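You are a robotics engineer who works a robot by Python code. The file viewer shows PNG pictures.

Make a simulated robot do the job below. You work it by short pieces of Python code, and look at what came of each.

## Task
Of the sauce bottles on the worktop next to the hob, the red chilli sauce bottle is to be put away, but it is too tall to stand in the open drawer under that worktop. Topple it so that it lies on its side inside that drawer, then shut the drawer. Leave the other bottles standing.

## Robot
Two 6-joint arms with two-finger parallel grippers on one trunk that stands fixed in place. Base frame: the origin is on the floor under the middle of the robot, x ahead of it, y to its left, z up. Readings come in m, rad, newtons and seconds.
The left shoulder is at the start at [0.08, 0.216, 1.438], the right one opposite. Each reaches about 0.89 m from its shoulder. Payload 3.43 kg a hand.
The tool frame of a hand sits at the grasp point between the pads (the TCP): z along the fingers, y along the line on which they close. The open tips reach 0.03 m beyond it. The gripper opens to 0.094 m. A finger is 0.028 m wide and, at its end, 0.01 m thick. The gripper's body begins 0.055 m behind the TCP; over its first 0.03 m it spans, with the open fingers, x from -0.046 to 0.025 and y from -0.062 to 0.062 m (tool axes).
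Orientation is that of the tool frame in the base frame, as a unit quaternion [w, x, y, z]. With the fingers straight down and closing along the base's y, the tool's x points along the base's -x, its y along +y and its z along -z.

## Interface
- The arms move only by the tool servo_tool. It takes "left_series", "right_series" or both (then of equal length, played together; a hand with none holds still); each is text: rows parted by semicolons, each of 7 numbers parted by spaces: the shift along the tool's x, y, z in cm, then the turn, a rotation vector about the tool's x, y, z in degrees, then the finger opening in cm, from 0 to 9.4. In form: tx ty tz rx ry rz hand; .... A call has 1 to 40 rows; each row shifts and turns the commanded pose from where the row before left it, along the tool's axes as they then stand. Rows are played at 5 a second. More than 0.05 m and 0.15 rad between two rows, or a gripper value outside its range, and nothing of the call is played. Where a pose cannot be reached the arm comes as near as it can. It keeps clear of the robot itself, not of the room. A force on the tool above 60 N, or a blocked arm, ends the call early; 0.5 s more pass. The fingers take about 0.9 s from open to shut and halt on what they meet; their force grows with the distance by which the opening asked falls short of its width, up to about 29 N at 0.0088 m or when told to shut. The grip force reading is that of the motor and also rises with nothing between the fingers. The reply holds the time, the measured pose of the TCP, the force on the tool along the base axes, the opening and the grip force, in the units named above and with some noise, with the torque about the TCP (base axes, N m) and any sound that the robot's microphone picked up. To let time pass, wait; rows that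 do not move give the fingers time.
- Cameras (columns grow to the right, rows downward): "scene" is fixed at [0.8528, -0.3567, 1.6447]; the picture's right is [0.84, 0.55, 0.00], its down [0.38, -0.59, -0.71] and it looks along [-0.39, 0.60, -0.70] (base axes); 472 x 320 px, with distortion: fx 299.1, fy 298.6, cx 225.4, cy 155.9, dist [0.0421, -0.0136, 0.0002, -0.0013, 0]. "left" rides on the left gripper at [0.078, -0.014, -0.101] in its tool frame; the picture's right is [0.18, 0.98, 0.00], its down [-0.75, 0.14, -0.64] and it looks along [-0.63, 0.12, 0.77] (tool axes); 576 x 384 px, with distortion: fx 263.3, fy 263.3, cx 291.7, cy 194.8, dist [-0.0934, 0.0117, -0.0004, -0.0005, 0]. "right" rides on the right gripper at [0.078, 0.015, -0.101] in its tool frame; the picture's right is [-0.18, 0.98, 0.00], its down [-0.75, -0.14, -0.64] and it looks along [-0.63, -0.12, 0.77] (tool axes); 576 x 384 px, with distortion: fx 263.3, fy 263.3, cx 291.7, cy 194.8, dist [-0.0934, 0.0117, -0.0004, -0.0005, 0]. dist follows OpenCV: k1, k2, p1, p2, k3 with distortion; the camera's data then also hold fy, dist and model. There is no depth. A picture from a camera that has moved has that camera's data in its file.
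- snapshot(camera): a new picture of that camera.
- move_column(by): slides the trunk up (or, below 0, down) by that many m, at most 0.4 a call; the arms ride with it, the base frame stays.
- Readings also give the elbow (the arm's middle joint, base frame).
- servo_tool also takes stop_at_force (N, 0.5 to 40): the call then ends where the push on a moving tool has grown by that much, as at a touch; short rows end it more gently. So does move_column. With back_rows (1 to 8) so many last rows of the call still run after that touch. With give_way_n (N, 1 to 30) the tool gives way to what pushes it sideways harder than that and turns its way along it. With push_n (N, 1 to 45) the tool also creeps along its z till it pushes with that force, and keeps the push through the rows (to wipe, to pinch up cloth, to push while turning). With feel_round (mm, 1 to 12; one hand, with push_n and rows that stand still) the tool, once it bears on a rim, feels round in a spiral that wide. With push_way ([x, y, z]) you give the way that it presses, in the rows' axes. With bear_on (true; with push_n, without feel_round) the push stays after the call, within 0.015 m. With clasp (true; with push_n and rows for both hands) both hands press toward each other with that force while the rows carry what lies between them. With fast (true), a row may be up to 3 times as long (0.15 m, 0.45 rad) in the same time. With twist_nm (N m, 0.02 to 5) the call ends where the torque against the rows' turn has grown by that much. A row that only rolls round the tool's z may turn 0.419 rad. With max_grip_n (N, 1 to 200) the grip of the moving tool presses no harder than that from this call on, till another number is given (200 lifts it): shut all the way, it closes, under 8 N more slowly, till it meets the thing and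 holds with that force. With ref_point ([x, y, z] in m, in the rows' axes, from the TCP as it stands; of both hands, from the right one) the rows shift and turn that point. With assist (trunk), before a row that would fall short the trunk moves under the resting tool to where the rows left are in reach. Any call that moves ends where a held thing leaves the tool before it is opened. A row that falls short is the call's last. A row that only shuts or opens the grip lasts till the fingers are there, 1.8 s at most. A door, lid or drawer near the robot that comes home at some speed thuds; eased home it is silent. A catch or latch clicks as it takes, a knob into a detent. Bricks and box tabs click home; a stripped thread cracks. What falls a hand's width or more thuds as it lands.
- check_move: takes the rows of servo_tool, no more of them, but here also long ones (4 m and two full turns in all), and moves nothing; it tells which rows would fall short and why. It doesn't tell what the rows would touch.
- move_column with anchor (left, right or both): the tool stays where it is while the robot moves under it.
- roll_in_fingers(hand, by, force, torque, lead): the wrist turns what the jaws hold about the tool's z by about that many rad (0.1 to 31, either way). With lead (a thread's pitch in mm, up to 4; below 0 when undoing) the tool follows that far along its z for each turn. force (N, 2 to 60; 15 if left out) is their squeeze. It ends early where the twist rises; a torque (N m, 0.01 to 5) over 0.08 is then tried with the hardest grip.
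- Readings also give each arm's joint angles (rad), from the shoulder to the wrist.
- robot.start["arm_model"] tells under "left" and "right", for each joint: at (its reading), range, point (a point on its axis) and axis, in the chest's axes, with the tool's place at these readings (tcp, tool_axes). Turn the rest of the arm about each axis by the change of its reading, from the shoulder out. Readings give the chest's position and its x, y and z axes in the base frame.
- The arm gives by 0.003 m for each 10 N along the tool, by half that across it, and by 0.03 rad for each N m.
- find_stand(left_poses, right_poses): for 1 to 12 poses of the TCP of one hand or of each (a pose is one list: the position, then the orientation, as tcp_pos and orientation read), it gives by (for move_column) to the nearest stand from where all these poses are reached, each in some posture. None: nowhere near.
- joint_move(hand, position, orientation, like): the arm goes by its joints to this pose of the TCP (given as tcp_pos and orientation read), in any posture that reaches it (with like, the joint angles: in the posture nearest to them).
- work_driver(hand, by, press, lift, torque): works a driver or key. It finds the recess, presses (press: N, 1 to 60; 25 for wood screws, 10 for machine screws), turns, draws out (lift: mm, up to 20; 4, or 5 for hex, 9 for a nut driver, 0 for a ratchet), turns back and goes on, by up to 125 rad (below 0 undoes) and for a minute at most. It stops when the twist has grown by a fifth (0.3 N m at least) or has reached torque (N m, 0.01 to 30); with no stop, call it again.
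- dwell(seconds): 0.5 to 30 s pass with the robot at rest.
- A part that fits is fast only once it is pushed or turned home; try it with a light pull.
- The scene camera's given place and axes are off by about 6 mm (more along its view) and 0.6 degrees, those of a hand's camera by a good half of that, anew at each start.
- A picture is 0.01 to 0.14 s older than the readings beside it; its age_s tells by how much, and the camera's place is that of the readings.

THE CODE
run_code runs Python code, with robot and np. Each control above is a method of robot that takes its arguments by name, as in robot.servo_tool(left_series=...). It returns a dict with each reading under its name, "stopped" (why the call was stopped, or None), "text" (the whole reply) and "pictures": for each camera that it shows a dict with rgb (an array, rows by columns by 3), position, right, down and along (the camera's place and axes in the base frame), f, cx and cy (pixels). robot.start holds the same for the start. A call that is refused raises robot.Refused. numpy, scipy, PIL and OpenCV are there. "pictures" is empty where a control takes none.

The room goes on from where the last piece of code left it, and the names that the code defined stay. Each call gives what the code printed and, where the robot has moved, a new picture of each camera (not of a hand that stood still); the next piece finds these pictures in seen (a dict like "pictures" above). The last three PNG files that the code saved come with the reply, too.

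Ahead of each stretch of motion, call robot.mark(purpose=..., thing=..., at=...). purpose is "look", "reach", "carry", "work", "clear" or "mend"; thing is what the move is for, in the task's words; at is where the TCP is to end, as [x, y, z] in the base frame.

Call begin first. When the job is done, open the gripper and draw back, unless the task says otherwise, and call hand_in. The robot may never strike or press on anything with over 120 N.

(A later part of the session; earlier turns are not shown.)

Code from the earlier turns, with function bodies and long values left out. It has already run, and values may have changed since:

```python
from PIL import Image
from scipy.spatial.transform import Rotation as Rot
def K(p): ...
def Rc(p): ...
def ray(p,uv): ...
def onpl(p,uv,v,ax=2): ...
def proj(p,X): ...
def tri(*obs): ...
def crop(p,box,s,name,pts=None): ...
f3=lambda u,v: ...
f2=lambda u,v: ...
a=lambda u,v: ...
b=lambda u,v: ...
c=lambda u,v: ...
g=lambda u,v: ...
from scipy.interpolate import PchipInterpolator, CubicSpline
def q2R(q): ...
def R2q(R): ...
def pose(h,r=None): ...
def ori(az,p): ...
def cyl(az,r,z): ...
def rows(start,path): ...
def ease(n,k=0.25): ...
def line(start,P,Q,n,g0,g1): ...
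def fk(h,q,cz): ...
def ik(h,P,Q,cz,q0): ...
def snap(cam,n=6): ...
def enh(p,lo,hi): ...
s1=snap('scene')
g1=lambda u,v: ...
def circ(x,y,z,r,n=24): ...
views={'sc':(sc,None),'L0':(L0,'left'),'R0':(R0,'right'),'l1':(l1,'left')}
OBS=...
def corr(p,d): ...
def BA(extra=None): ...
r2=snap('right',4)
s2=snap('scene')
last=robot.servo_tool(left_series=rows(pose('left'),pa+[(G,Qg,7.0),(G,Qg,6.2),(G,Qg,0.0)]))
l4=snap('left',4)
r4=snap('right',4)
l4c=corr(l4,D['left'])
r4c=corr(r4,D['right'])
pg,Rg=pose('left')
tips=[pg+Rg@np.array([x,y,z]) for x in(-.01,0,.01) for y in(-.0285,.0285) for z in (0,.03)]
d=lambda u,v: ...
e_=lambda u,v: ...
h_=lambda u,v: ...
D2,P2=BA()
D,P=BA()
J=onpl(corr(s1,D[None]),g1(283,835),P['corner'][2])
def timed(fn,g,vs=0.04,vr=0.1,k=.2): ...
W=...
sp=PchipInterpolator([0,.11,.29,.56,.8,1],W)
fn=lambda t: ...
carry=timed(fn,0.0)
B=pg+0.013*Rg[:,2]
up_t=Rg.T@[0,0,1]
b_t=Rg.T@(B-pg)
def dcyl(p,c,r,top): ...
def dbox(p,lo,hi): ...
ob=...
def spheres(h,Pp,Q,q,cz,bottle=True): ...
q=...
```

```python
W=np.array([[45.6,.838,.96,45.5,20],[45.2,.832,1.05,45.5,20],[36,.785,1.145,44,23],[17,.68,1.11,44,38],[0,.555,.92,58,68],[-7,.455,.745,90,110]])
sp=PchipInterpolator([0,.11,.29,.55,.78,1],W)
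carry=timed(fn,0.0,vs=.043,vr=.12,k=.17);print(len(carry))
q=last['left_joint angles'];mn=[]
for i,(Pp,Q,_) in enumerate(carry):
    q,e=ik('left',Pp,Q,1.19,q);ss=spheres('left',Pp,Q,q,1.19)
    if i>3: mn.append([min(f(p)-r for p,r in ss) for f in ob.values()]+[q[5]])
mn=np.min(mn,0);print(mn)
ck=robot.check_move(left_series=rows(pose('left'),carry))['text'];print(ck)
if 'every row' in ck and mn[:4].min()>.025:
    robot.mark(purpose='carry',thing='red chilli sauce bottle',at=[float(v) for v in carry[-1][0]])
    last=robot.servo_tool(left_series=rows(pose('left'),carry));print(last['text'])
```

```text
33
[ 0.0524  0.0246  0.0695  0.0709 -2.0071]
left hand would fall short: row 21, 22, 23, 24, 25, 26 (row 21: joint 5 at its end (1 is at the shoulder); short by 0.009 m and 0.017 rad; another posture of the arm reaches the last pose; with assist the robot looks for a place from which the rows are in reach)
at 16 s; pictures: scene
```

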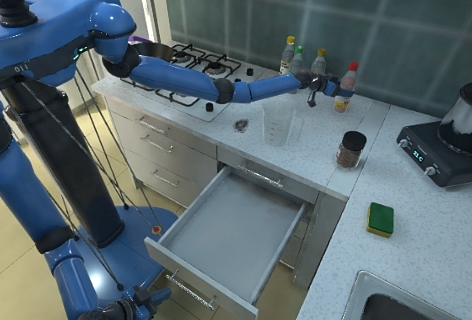

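```python
for z in(1.0,.92,.84):
  for r in(.52,.58,.64):
    out=[]
    for az,p in((30,40),(30,55),(30,70),(45,40),(45,55),(45,70),(45,85),(60,70),(60,85)):
        q,e=ik('left',cyl(0,r,z),ori(az,p),1.19,[0,.7,0,1.5,-.3,-1.8,.8]);out.append(round(q[5]-e*5,2))
    print(z,r,np.array(out))
```

```text
1.0 0.52 [-1.82 -2.07 -2.29 -1.88 -2.11 -2.31 -2.49 -2.35 -2.51]
1.0 0.58 [-1.72 -1.96 -2.16 -1.78 -2.   -2.19 -2.34 -2.23 -2.35]
1.0 0.64 [-1.6  -1.82 -1.99 -1.67 -1.86 -2.   -2.09 -2.03 -2.09]
0.92 0.52 [-1.62 -1.89 -2.1  -1.72 -1.95 -2.14 -2.31 -2.18 -2.32]
0.92 0.58 [-1.53 -1.78 -1.99 -1.64 -1.84 -2.01 -2.16 -2.05 -2.17]
0.92 0.64 [-1.44 -1.66 -1.84 -1.53 -1.72 -1.86 -1.94 -1.89 -1.95]
0.84 0.52 [-1.41 -1.68 -1.9  -1.55 -1.76 -1.94 -2.1  -1.99 -2.11]
0.84 0.58 [-1.34 -1.59 -1.8  -1.47 -1.66 -1.83 -1.96 -1.87 -1.96]
0.84 0.64 [-1.25 -1.48 -1.66 -1.38 -1.55 -1.68 -1.76 -1.71 -1.76]
at 16 s; pictures: none, as the robot has not moved
```

```python
W=np.array([[45.6,.838,.96,45.5,20],[45.2,.832,1.05,45.5,20],[36,.785,1.15,43,23],[17,.69,1.125,39,36],[-1,.60,.90,50,68],[-7,.465,.735,90,110]])
sp=PchipInterpolator([0,.11,.29,.54,.79,1],W)
carry=timed(fn,0.0,vs=.043,vr=.12,k=.17);print(len(carry))
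q=last['left_joint angles'];mn=[]
for i,(Pp,Q,_) in enumerate(carry):
    q,e=ik('left',Pp,Q,1.19,q);ss=spheres('left',Pp,Q,q,1.19)
    if i>3: mn.append([min(f(p)-r for p,r in ss) for f in ob.values()]+[q[5]])
mn=np.min(mn,0);print(mn)
ck=robot.check_move(left_series=rows(pose('left'),carry))['text'];print(ck)
if 'every row' in ck and mn[:4].min()>.025:
    robot.mark(purpose='carry',thing='red chilli sauce bottle',at=[float(v) for v in carry[-1][0]])
    last=robot.servo_tool(left_series=rows(pose('left'),carry));print(last['text'])
```

```text
35
[ 0.0499  0.0321  0.0635  0.0649 -2.0071]
every row is in reach
t: 22.9
left_tcp_pos: [0.5413, 0.1567, 0.7361]
left_orientation: [-0.122, -0.696, 0.698, -0.121]
left_ft_force: [-0.5, 0.0, -3.9]
left_wrist_torque: [0.07, -0.02, 0.0]
left_grip_width: 0.057
left_gripper_force: 28.5
left_joint angles: [0.024, 0.321, 0.0, 1.592, 0.367, -1.902, 1.667]
left_elbow: [0.2277, 0.2192, 0.8568]
right_tcp_pos: [0.5107, -0.1852, 0.75]
right_orientation: [0.366, -0.541, 0.704, 0.28]
right_ft_force: [-0.2, -0.2, 0.5]
right_wrist_torque: [0.03, -0.01, -0.03]
right_grip_width: 0.0
right_gripper_force: 22.6
right_joint angles: [0.328, 0.148, 0.0, 1.641, 0.977, -1.745, -1.429]
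right_elbow: [0.1641, -0.2427, 0.8391]
left joints allow a turn about the tool's z of: [4.538, -1.222]
trunk travel left (down, up): [-0.521, 0.319]
chest position: [0.0009, -0.0002, 1.1899]
chest axes: [[1.0, 0.0, -0.0006], [0.0, 1.0, -0.0001], [0.0006, 0.0001, 1.0]]
at 23 s; pictures: scene, left
```

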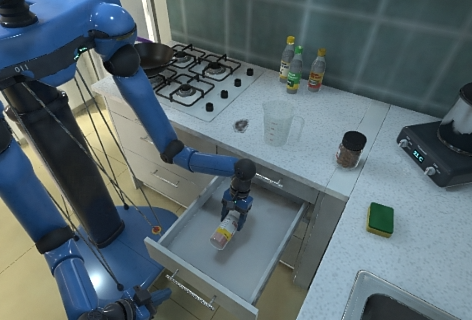

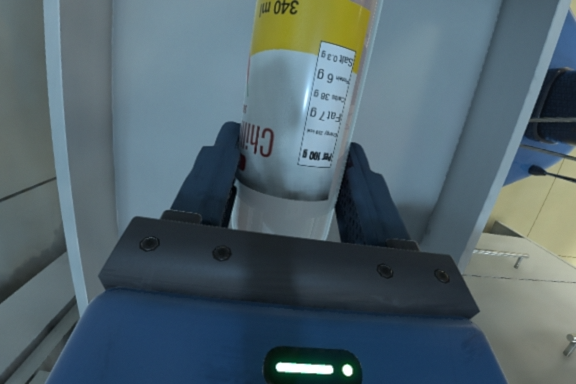

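```python
robot.mark(purpose='carry',thing='red chilli sauce bottle',at=[0.541,0.157,0.627])
last=robot.move_column(by=-0.095);print(last['stopped'],last['left_tcp_pos'],last['left_ft_force'])
p0,Q0=pose('left')
if last['stopped'] is None and last['left_ft_force'][2]<-2:
    last=robot.servo_tool(left_series=rows((p0,Q0),[(p0-[0,0,.003*i],Q0,0.0) for i in range(1,10)]),stop_at_force=3.0);print(last['text'])
```

```text
None [0.5403, 0.1566, 0.6423] [-1.3, 0.4, -3.9]
t: 26.2
left_tcp_pos: [0.5418, 0.1578, 0.6309]
left_orientation: [-0.122, -0.695, 0.698, -0.12]
left_ft_force: [-0.1, -0.7, -3.9]
left_wrist_torque: [0.09, -0.04, -0.01]
left_grip_width: 0.057
left_gripper_force: 29.1
left_joint angles: [0.024, 0.318, 0.0, 1.566, 0.361, -1.874, 1.655]
left_elbow: [0.2257, 0.2194, 0.7605]
right_tcp_pos: [0.511, -0.1844, 0.6556]
right_orientation: [0.366, -0.54, 0.704, 0.281]
right_ft_force: [-0.3, -0.8, 0.6]
right_wrist_torque: [0.0, 0.03, 0.0]
right_grip_width: 0.0
right_gripper_force: 22.7
right_joint angles: [0.328, 0.148, 0.0, 1.641, 0.979, -1.747, -1.429]
right_elbow: [0.1621, -0.2426, 0.7436]
left joints allow a turn about the tool's z of: [4.538, -1.222]
trunk travel left (down, up): [-0.427, 0.413]
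chest position: [-0.0, 0.0008, 1.0937]
chest axes: [[1.0, 0.0, -0.0006], [0.0, 1.0, -0.0001], [0.0006, 0.0001, 1.0]]
stopped in row 5 (left hand): the force on the tool changed by as much as was asked; the commanded pose now lies on the row's line, as far along as the tool got
at 26 s; pictures: scene, right, left
```

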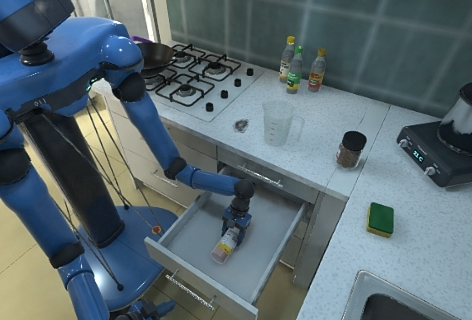

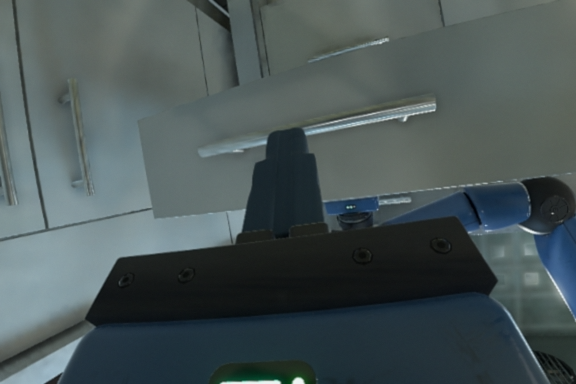

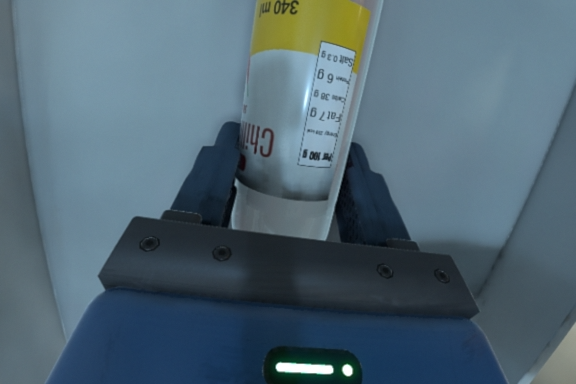

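```python
p0,Q0=pose('left')
last=robot.servo_tool(left_series=rows((p0,Q0),[(p0-[0,0,.0025],Q0,0.0)]));print(last['stopped'],last['left_tcp_pos'],last['left_ft_force'],last['left_wrist_torque'])
# plan retreat and push (no motion)
q=last['left_joint angles']
for T,o in (([.70,.22,.92],(20,55)),([.66,.22,.90],(40,60)),([.62,.2,.85],(50,70)),([.72,.24,.97],(20,45))):
    ql,e=ik('left',np.array(T),ori(*o),1.094,q);sl=spheres('left',np.array(T),ori(*o),ql,1.094,False)
    qr=last['right_joint angles'];dm=[]
    for y in np.linspace(-.13,.345,8):
        Pp=np.array([.52,y,.633]);qr,er=ik('right',Pp,ori(75,32),1.094,qr);sr=spheres('right',Pp,ori(75,32),qr,1.094,False)
        dm.append(min(np.linalg.norm(p1-p2)-r1-r2 for p1,r1 in sl for p2,r2 in sr))
    print(T,ql.round(2),round(e,3),np.round(dm,3),round(er,4),{k:round(float(min(f(p)-r for p,r in sl)),3) for k,f in ob.items()})
print(qr)
```

```text
None [0.5421, 0.1576, 0.6307] [0.0, 0.5, 0.5] [-0.24, 0.0, -0.03]
[0.7, 0.22, 0.92] [-0.07  0.79  0.    1.67 -0.25 -1.88  0.27] 0.0 [0.321 0.291 0.237 0.189 0.151 0.126 0.082 0.038] 0.0 {'jug': 0.183, 'jar': 0.235, 'top': 0.115, 'drawer': 0.155}
[0.66, 0.22, 0.9] [-0.12  0.74  0.    1.7  -0.43 -2.01  0.55] 0.007 [0.32  0.28  0.227 0.18  0.143 0.115 0.071 0.024] 0.0 {'jug': 0.186, 'jar': 0.25, 'top': 0.123, 'drawer': 0.142}
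[0.62, 0.2, 0.85] [-0.15  0.61  0.    1.75 -0.38 -2.01  0.78] 0.034 [0.305 0.253 0.209 0.176 0.14  0.116 0.07  0.023] 0.0 {'jug': 0.198, 'jar': 0.284, 'top': 0.125, 'drawer': 0.11}
[0.72, 0.24, 0.97] [-0.05  0.83  0.    1.7  -0.28 -1.78  0.23] 0.0 [0.321 0.297 0.243 0.195 0.156 0.132 0.089 0.046] 0.0 {'jug': 0.174, 'jar': 0.209, 'top': 0.111, 'drawer': 0.167}
[-0.782   0.6538  0.      0.7553  0.8111 -0.629  -1.0042]
at 27 s; pictures: scene
```

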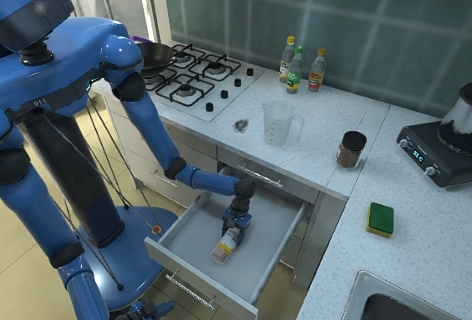

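```python
p0,Q0=pose('left')
W2=np.array([[*p0,90,109.7],[.547,.165,.70,89,108],[.66,.185,.81,52,82],[.77,.20,.94,28,60]])
sp2=PchipInterpolator([0,.2,.6,1],W2)
ret=timed(lambda t:(sp2(t)[:3],ori(*sp2(t)[3:])),9.4,vs=.043,vr=.125,k=.2)
q=last['left_joint angles'];mn=[]
for Pp,Q,_ in ret:
    q,e=ik('left',Pp,Q,1.094,q);sl=spheres('left',Pp,Q,q,1.094,False);mn.append([min(f(p)-r for p,r in sl) for f in ob.values()]+[q[5]])
mn=np.min(mn,0);print(len(ret),mn,min(np.linalg.norm(p1-p2)-r1-r2 for p1,r1 in sl for p2,r2 in sr))
ser=rows((p0,Q0),[(p0,Q0,w) for w in(6.0,6.6,7.6,8.6)]+ret)
ck=robot.check_move(left_series=ser)['text'];print(ck)
if 'every row' in ck and mn[:4].min()>.02:
    robot.mark(purpose='clear',thing='red chilli sauce bottle',at=[.77,.20,.94])
    last=robot.servo_tool(left_series=ser);print(last['text'])
    s5=snap('scene');r5=snap('right',4)
    crop(s5,(130,150,330,320),6,'a.png')
    crop(corr(r5,D['right']),(130,50,470,240),4,'b.png',[[x,-.098,.6165] for x in np.linspace(.43,.63,11)])
```

```text
16 [ 0.1567  0.2363  0.0898  0.0823 -2.0071] 0.09236629360044761
left hand would fall short: row 7, 8, 9, 10, 11, 12 (row 7: joint 5 at its end (1 is at the shoulder); short by 0.005 m and 0.0 rad; another posture of the arm reaches the last pose; with assist the robot looks for a place from which the rows are in reach)
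at 27 s; pictures: scene
```

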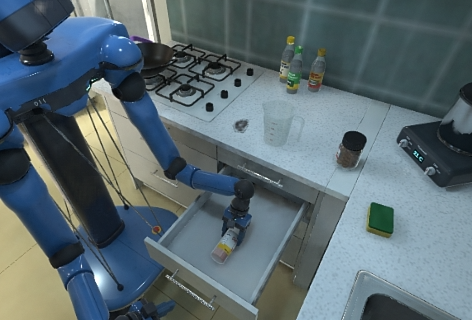

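```python
W2=np.array([[*p0,90,109.7],[.546,.163,.688,88,107],[.67,.18,.775,50,76],[.78,.20,.92,25,52]])
sp2=PchipInterpolator([0,.18,.6,1],W2)
ret=timed(lambda t:(sp2(t)[:3],ori(*sp2(t)[3:])),9.4,vs=.043,vr=.125,k=.2)
q=last['left_joint angles'];mn=[]
for Pp,Q,_ in ret:
    q,e=ik('left',Pp,Q,1.094,q);sl=spheres('left',Pp,Q,q,1.094,False)
    tipd=min(np.hypot(*((Pp+Q@[x,y,z])-[p0[0],0,.616])[[0,2]])-.029 for x in(-.014,.014) for y in(-.047,.047) for z in(0,.015,.03))
    mn.append([min(f(p)-r for p,r in sl) for f in ob.values()]+[q[5],tipd])
print(np.array(mn)[:,4]);mn=np.min(mn,0);print(len(ret),mn,min(np.linalg.norm(p1-p2)-r1-r2 for p1,r1 in sl for p2,r2 in sr))
ser=rows((p0,Q0),[(p0,Q0,w) for w in(6.0,6.6,7.6,8.6)]+ret)
ck=robot.check_move(left_series=ser)['text'];print(ck)
if 'every row' in ck and mn[:4].min()>.02 and mn[5]>.012:
    robot.mark(purpose='clear',thing='red chilli sauce bottle',at=[.78,.20,.92])
    last=robot.servo_tool(left_series=ser);print(last['text'])
    s5=snap('scene');r5=snap('right',4)
    crop(s5,(130,150,330,320),6,'a.png')
    crop(corr(r5,D['right']),(130,50,470,240),4,'b.png',[[x,-.098,.6165] for x in np.linspace(.43,.63,11)])
```

```text
[-1.8879 -1.9402 -2.0071 -2.0071 -2.0071 -2.0071 -2.0071 -2.0071 -2.0067
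 -1.9565 -1.9057 -1.851  -1.7921 -1.7286 -1.681  -1.6529 -1.6436]
17 [ 0.1583  0.2346  0.0751  0.0822 -2.0071  0.0177] 0.06321584095941561
left hand would fall short: row 8, 9, 10 (row 8: joint 5 at its end (1 is at the shoulder); short by 0.03 m and 0.122 rad; another posture of the arm reaches the last pose; with assist the robot looks for a place from which the rows are in reach)
at 27 s; pictures: scene
```

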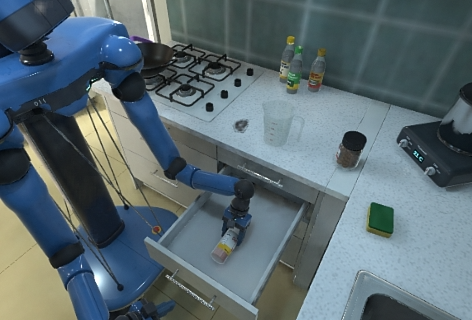

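```python
qa,_=ik('left',p0,Q0,1.094,last['left_joint angles'])
qb,eb=ik('left',np.array([.542,.163,.695]),Rot.from_rotvec([0,-np.radians(10),0]).as_matrix()@ori(88,107),1.094,qa)
qc,ec=ik('left',np.array([.77,.20,.92]),ori(30,62),1.094,qb);print(qa,qb,qc,eb,ec)
sq=PchipInterpolator([0,.25,1],[qa,qb,qc])
def fq(t):
    p,R,_=fk('left',sq(t),1.094);return p,Rot.from_matrix(R).as_matrix()
ret=timed(fq,9.4,vs=.043,vr=.125,k=.2)
q=qa;mn=[]
for Pp,Q,_ in ret:
    q,e=ik('left',Pp,Q,1.094,q);sl=spheres('left',Pp,Q,q,1.094,False)
    tipd=min(np.hypot(*((Pp+Q@[x,y,z])-[p0[0],0,.616])[[0,2]])-.029 for x in(-.014,.014) for y in(-.047,.047) for z in(0,.015,.03))
    mn.append([min(f(p)-r for p,r in sl) for f in ob.values()]+[q[5],tipd])
mn=np.min(mn,0);print(len(ret),mn,min(np.linalg.norm(p1-p2)-r1-r2 for p1,r1 in sl for p2,r2 in sr))
ser=rows((p0,Q0),[(p0,Q0,w) for w in(6.0,6.6,7.6,8.6)]+ret)
ck=robot.check_move(left_series=ser)['text'];print(ck)
if 'every row' in ck and mn[:4].min()>.02 and mn[5]>.012:
    robot.mark(purpose='clear',thing='red chilli sauce bottle',at=[.77,.20,.92])
    last=robot.servo_tool(left_series=ser);print(last['text'])
    s5=snap('scene');r5=snap('right',4)
    crop(s5,(130,150,330,320),6,'a.png')
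    crop(corr(r5,D['right']),(130,50,470,240),4,'b.png',[[x,-.098,.6165] for x in np.linspace(.43,.63,11)])
```

```text
[ 0.025   0.3208  0.      1.5594  0.3624 -1.8722  1.6518] [ 0.0173  0.2893  0.      1.8192  0.3208 -1.9324  1.6336] [-0.1045  1.0441  0.      1.1554 -0.2861 -1.7846  0.5079] 1.2382057328763149e-08 3.48531532979245e-11
15 [ 0.1583  0.2343  0.0837  0.0821 -1.9296  0.0172] 0.09008207330612127
every row is in reach
t: 32.1
left_tcp_pos: [0.769, 0.203, 0.9172]
left_orientation: [0.232, -0.254, 0.937, 0.062]
left_ft_force: [-0.3, -0.5, 0.3]
left_wrist_torque: [0.01, -0.01, 0.0]
left_grip_width: 0.0939
left_gripper_force: 0.1
left_joint angles: [-0.101, 1.031, 0.0, 1.173, -0.284, -1.791, 0.511]
left_elbow: [0.409, 0.1835, 0.9405]
right_tcp_pos: [0.5108, -0.1846, 0.6558]
right_orientation: [0.366, -0.541, 0.704, 0.28]
right_ft_force: [0.6, 0.2, 0.6]
right_wrist_torque: [-0.01, 0.02, 0.03]
right_grip_width: 0.0
right_gripper_force: 22.8
right_joint angles: [0.328, 0.148, 0.0, 1.641, 0.977, -1.745, -1.429]
right_elbow: [0.1621, -0.2426, 0.7436]
left joints allow a turn about the tool's z of: [3.491, -2.443]
trunk travel left (down, up): [-0.427, 0.413]
chest position: [-0.0004, 0.0006, 1.0937]
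chest axes: [[1.0, 0.0, -0.0002], [0.0, 1.0, 0.0001], [0.0002, -0.0001, 1.0]]
at 32 s; pictures: scene, left, a.png, b.png
```

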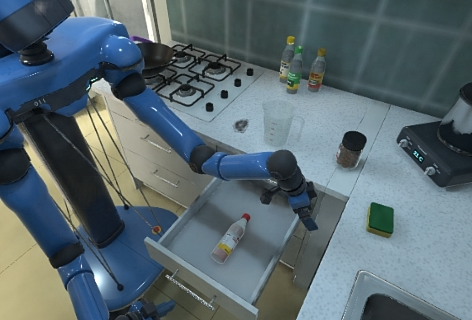

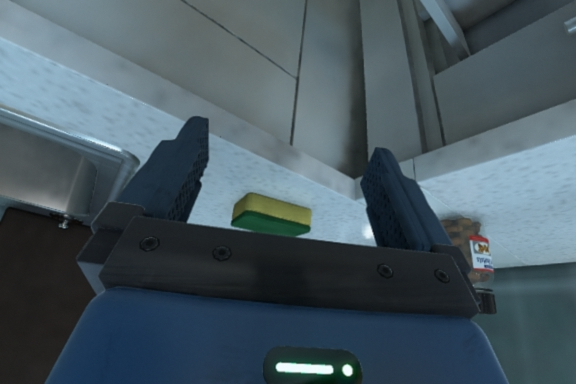

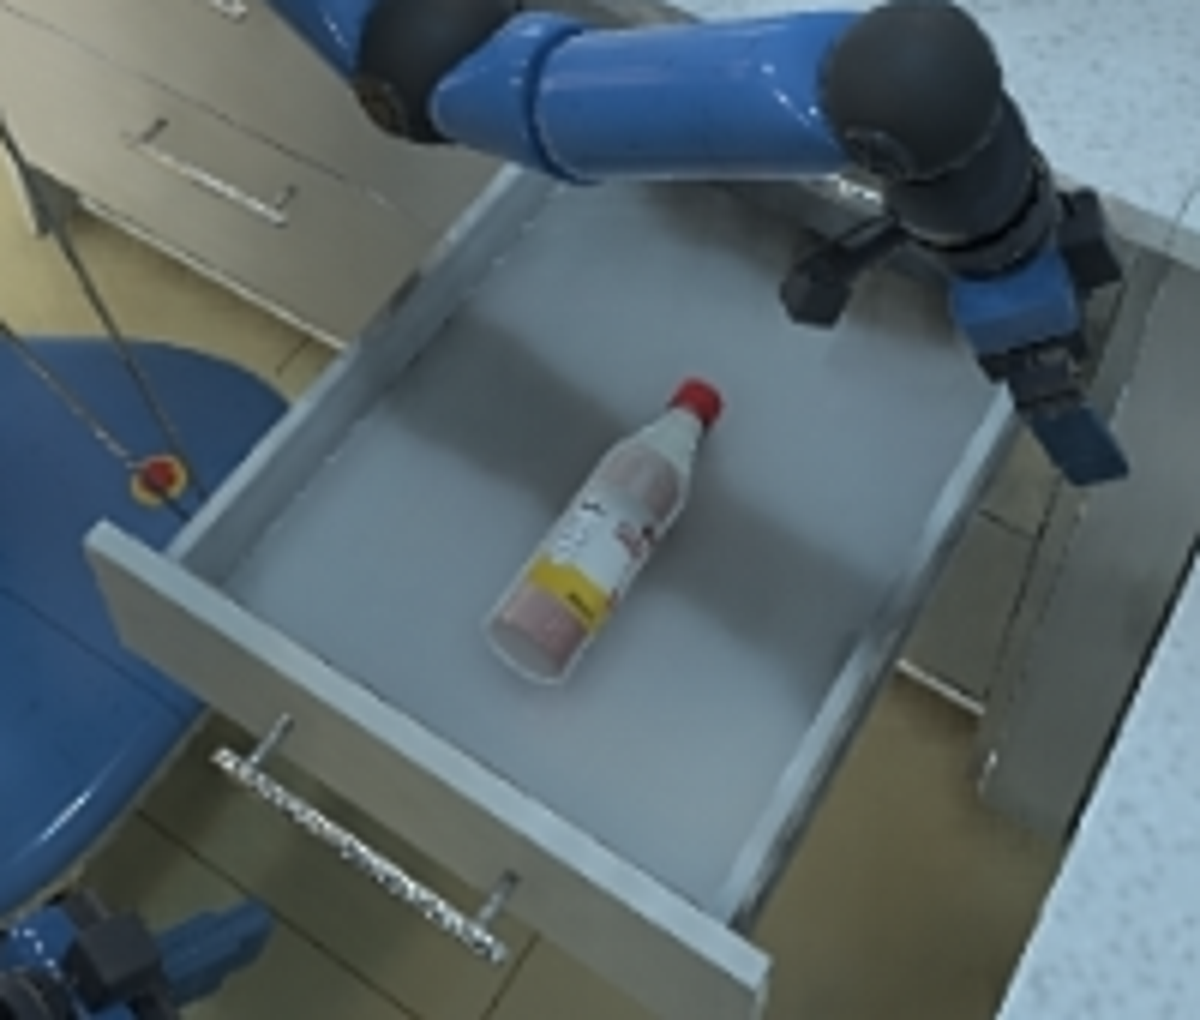

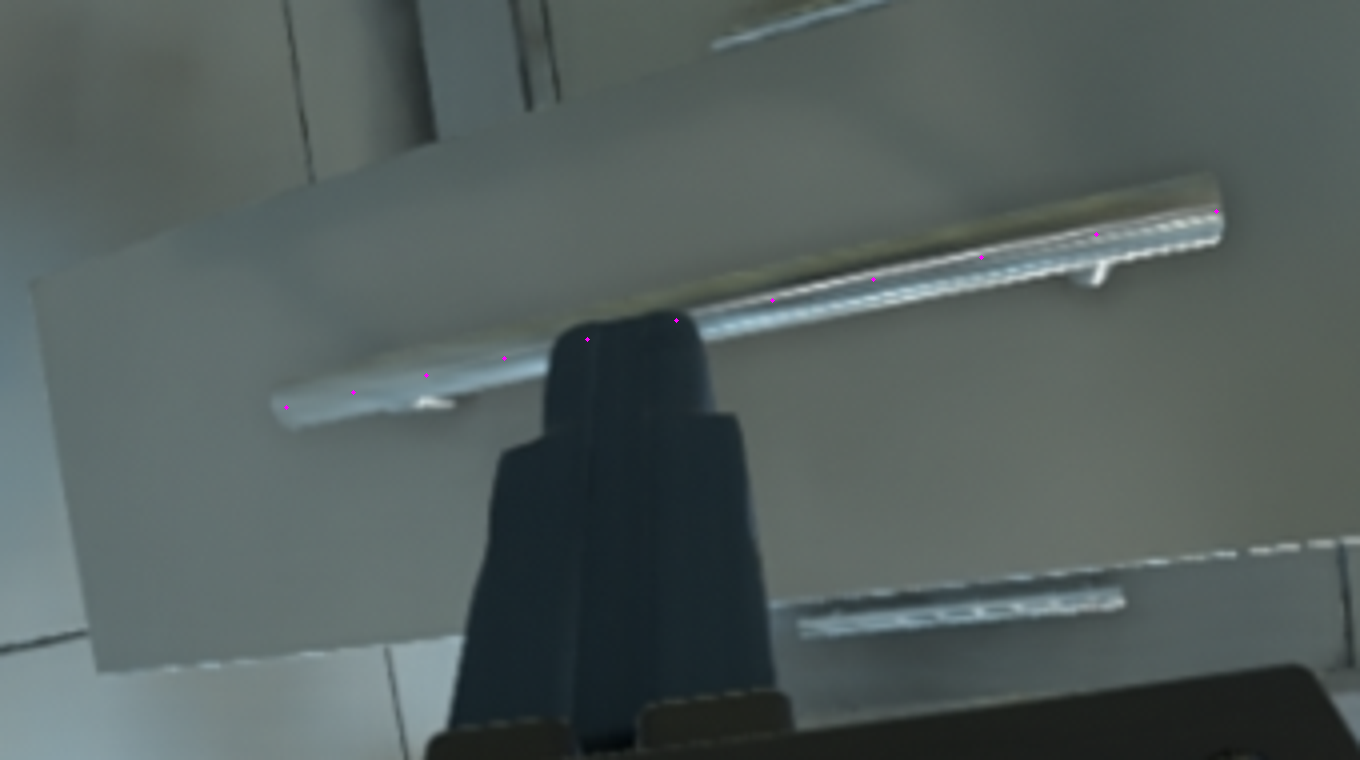

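```python
Qp=ori(77,24);A0=np.array([.515,-.140,.631]);A1=np.array([.515,.319,.631])
ap=line(pose('right'),A0,Qp,5,0,0)
push=[(A0+(A1-A0)*s,Qp,0) for s in ease(28,.35)]
ck=robot.check_move(right_series=rows(pose('right'),ap+push+[(A1+[0,.033,0],Qp,0)]))['text'];print(ck)
if 'every row' in ck:
    robot.mark(purpose='reach',thing='drawer',at=[float(v) for v in A0])
    last=robot.servo_tool(right_series=rows(pose('right'),ap));print(last['stopped'],last['right_tcp_pos'],last['right_ft_force'])
    robot.mark(purpose='work',thing='drawer',at=[.515,.339,.631])
    last=robot.servo_tool(right_series=rows(pose('right'),push));print(last['text'])
```

```text
every row is in reach
None [0.5148, -0.1403, 0.6323] [0.2, -0.2, 0.6]
t: 39.4
left_tcp_pos: [0.769, 0.2026, 0.9171]
left_orientation: [0.233, -0.255, 0.936, 0.062]
left_ft_force: [0.6, 0.0, 0.1]
left_wrist_torque: [0.02, -0.01, 0.02]
left_grip_width: 0.0939
left_gripper_force: 0.0
left_joint angles: [-0.101, 1.031, 0.0, 1.173, -0.284, -1.789, 0.511]
left_elbow: [0.409, 0.1835, 0.9405]
right_tcp_pos: [0.5165, 0.3166, 0.6306]
right_orientation: [0.43, -0.521, 0.656, 0.338]
right_ft_force: [1.0, -4.1, 2.0]
right_wrist_torque: [0.03, -0.01, -0.01]
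right_grip_width: 0.0
right_gripper_force: 22.7
right_joint angles: [-0.728, 0.548, 0.0, 0.85, 1.1, -0.628, -1.288]
right_elbow: [0.2442, -0.0688, 0.8045]
right joints allow a turn about the tool's z of: [4.189, -1.745]
trunk travel left (down, up): [-0.427, 0.413]
chest position: [-0.0004, 0.0002, 1.0958]
chest axes: [[1.0, -0.0002, -0.0001], [0.0002, 1.0, 0.0006], [0.0001, -0.0006, 1.0]]
at 39 s; pictures: scene, right
```

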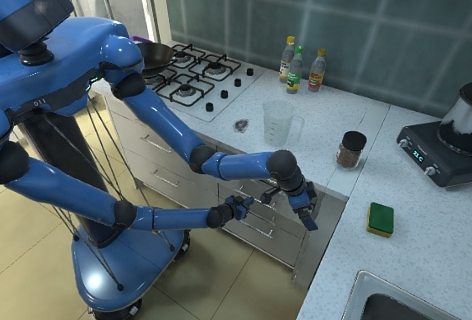

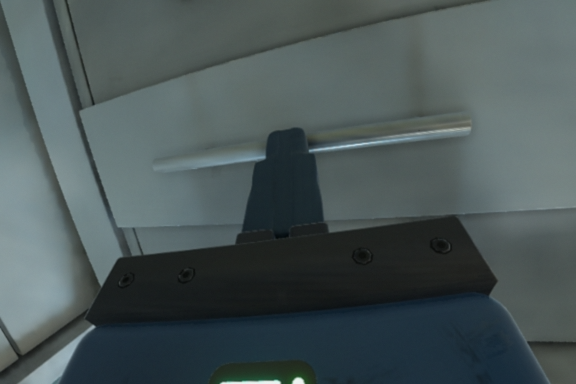

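```python
p0,Q0=pose('right')
robot.mark(purpose='work',thing='drawer',at=[.516,.339,.631])
last=robot.servo_tool(right_series=rows((p0,Q0),[(p0+[0,.0035*i,0],Q0,0.0) for i in range(1,11)]),stop_at_force=10);print(last['text'])
s6=snap('scene');crop(s6,(195,150,335,290),7,'a.png')
l6=snap('left',3);crop(l6,(340,0,576,190),5,'b.png')
```

```text
t: 41.3
left_tcp_pos: [0.7693, 0.2031, 0.9169]
left_orientation: [0.232, -0.255, 0.937, 0.062]
left_ft_force: [-0.4, -0.5, -0.2]
left_wrist_torque: [0.01, 0.03, 0.0]
left_grip_width: 0.0939
left_gripper_force: 0.0
left_joint angles: [-0.101, 1.031, 0.0, 1.171, -0.284, -1.789, 0.513]
left_elbow: [0.409, 0.1835, 0.9405]
right_tcp_pos: [0.5168, 0.3372, 0.6299]
right_orientation: [0.428, -0.521, 0.657, 0.337]
right_ft_force: [0.2, -2.1, -0.9]
right_wrist_torque: [-0.06, 0.0, -0.01]
right_grip_width: 0.0
right_gripper_force: 22.8
right_joint angles: [-0.754, 0.614, 0.0, 0.731, 1.152, -0.586, -1.346]
right_elbow: [0.2553, -0.0529, 0.8212]
right joints allow a turn about the tool's z of: [4.363, -1.571]
trunk travel left (down, up): [-0.427, 0.413]
chest position: [-0.0001, -0.0, 1.0953]
chest axes: [[1.0, 0.0001, -0.0003], [-0.0001, 1.0, 0.0001], [0.0003, -0.0001, 1.0]]
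heard: click
stopped in row 7 (right hand): the force on the tool changed by as much as was asked; the commanded pose now lies on the row's line, as far along as the tool got
at 41 s; pictures: scene, right, a.png, b.png
```

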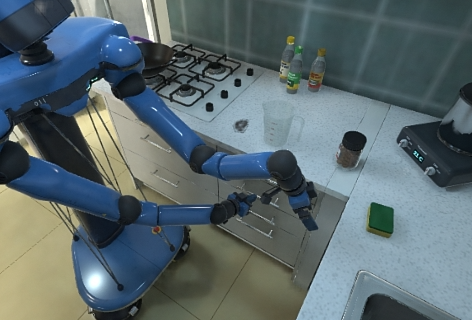

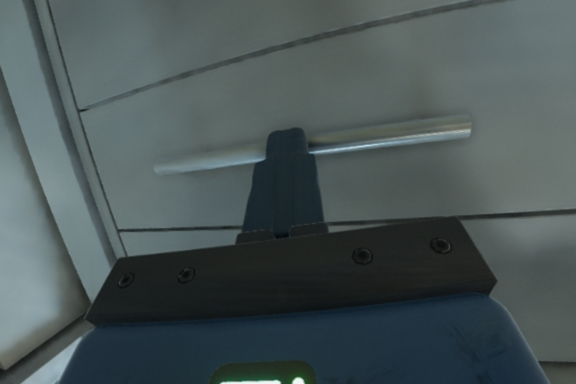

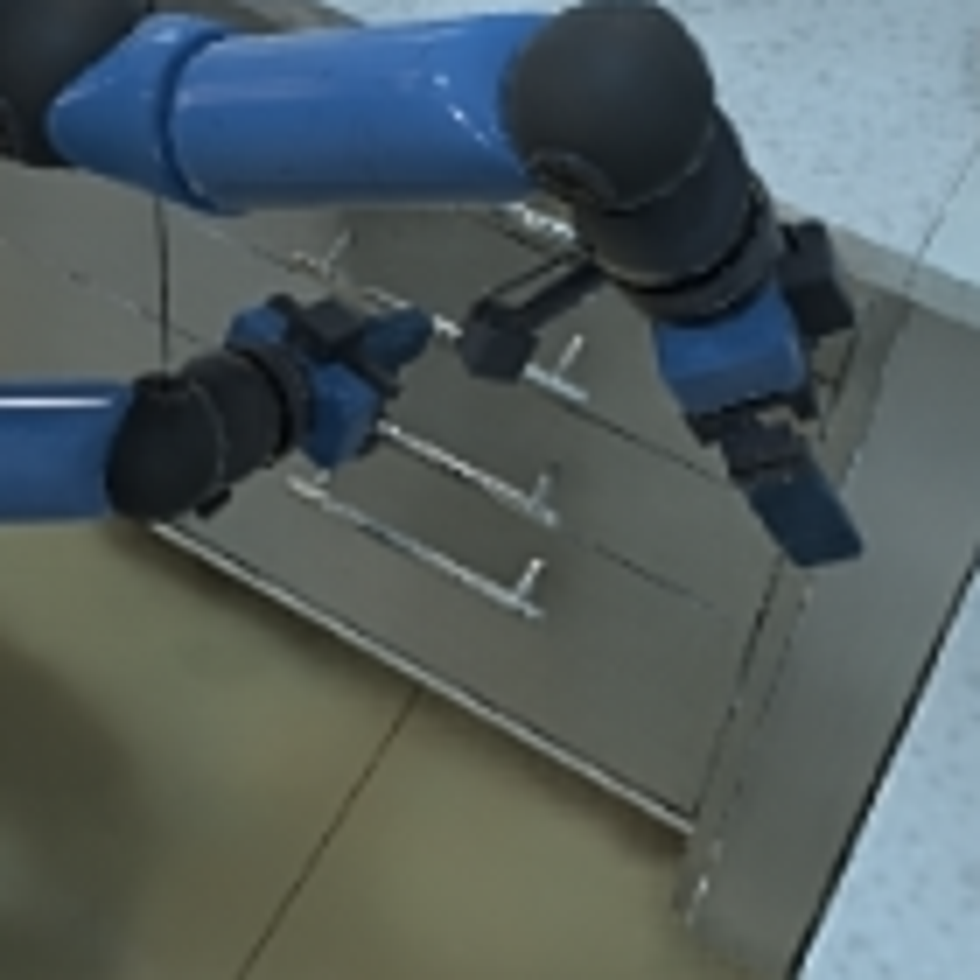

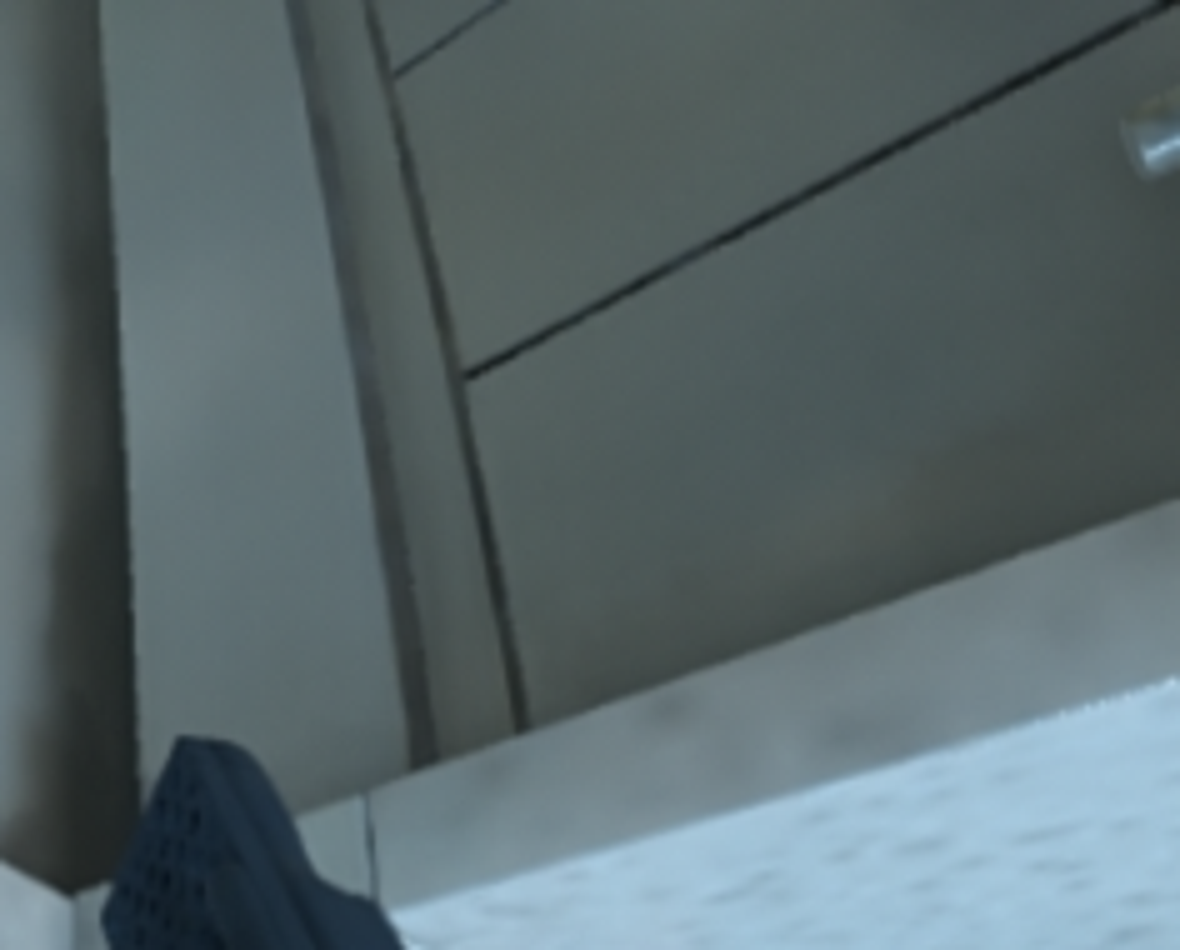

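```python
p0,Q0=pose('right');E=np.array([.50,.19,.66])
pa=[(p,Q,0.0 if i<1 else 9.4) for i,(p,Q,_) in enumerate(line((p0,Q0),E,Q0,7,0,0))]
robot.mark(purpose='clear',thing='drawer',at=[float(v) for v in E])
last=robot.servo_tool(right_series=rows((p0,Q0),pa));print(last['text'])
s7=snap('scene');l7=snap('left',3)
Image.fromarray(np.vstack([s2['rgb'][25:180,95:400],s7['rgb'][25:180,95:400]])).resize((1068,1085),Image.BICUBIC).save('a.png')
crop(l7,(340,0,576,190),4,'b.png')
```

```text
t: 43.1
left_tcp_pos: [0.7692, 0.2027, 0.9168]
left_orientation: [0.232, -0.255, 0.937, 0.062]
left_ft_force: [0.2, -0.6, -0.3]
left_wrist_torque: [0.0, 0.0, -0.02]
left_grip_width: 0.0939
left_gripper_force: 0.1
left_joint angles: [-0.103, 1.031, 0.0, 1.171, -0.284, -1.789, 0.513]
left_elbow: [0.409, 0.1835, 0.9405]
right_tcp_pos: [0.501, 0.191, 0.6613]
right_orientation: [0.427, -0.52, 0.657, 0.339]
right_ft_force: [0.3, -0.4, 0.5]
right_wrist_torque: [0.02, 0.01, -0.02]
right_grip_width: 0.0938
right_gripper_force: 0.1
right_joint angles: [-0.536, 0.234, 0.0, 1.433, 0.956, -0.937, -1.096]
right_elbow: [0.1819, -0.1557, 0.7525]
right joints allow a turn about the tool's z of: [4.014, -1.92]
trunk travel left (down, up): [-0.427, 0.413]
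chest position: [-0.0, 0.0001, 1.0953]
chest axes: [[1.0, 0.0, -0.0004], [0.0, 1.0, -0.0001], [0.0004, 0.0001, 1.0]]
at 43 s; pictures: scene, right, a.png, b.png
```

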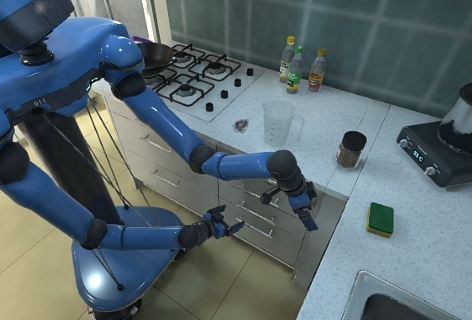

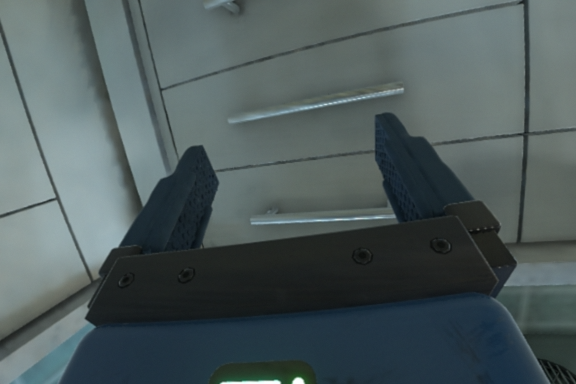

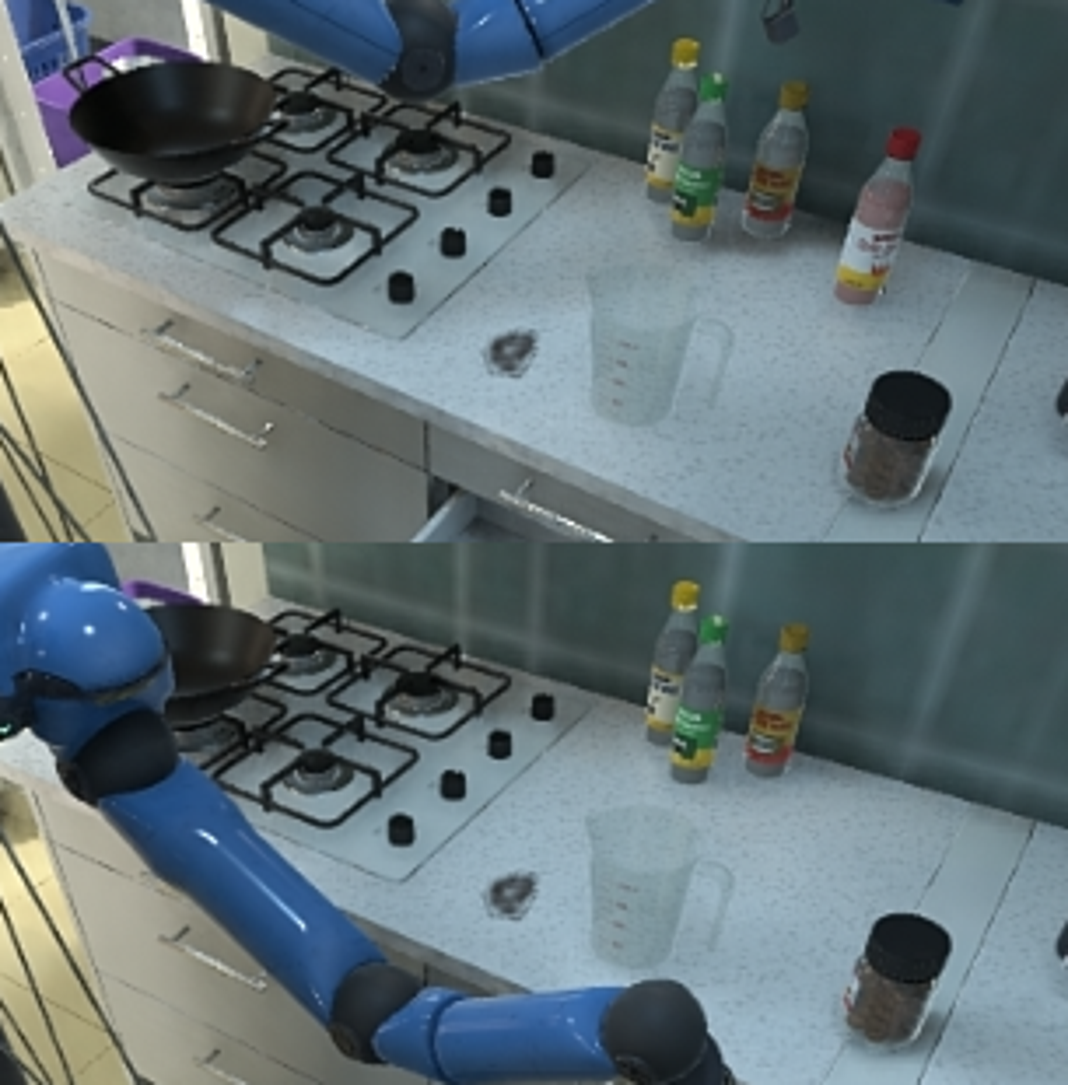

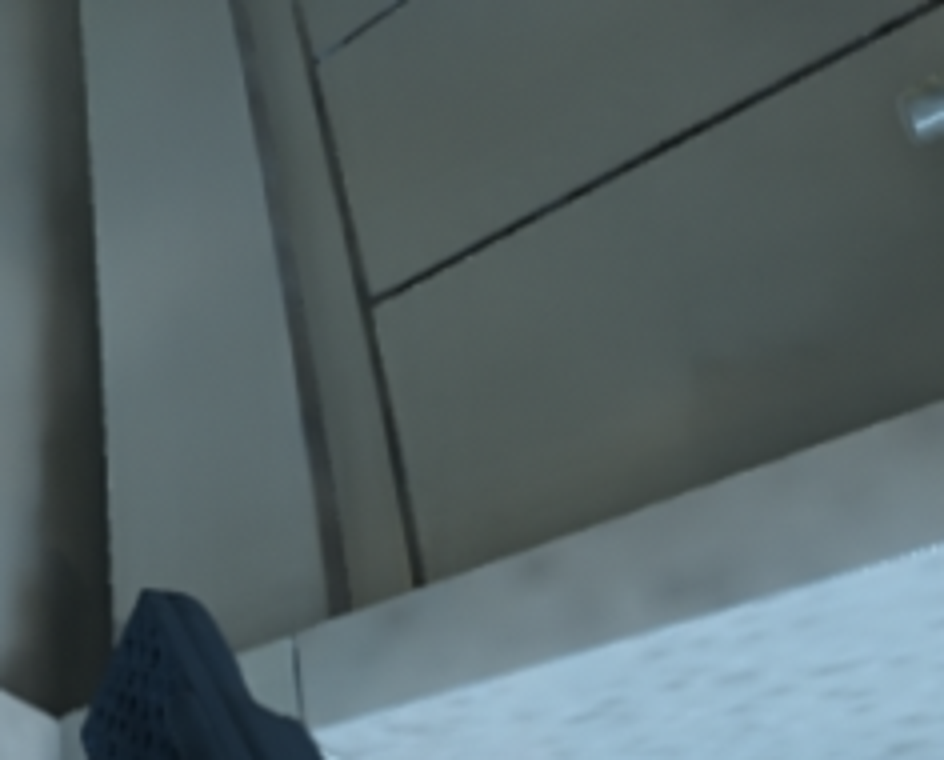

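Request:
hand_in()

```text
Handed in.
```

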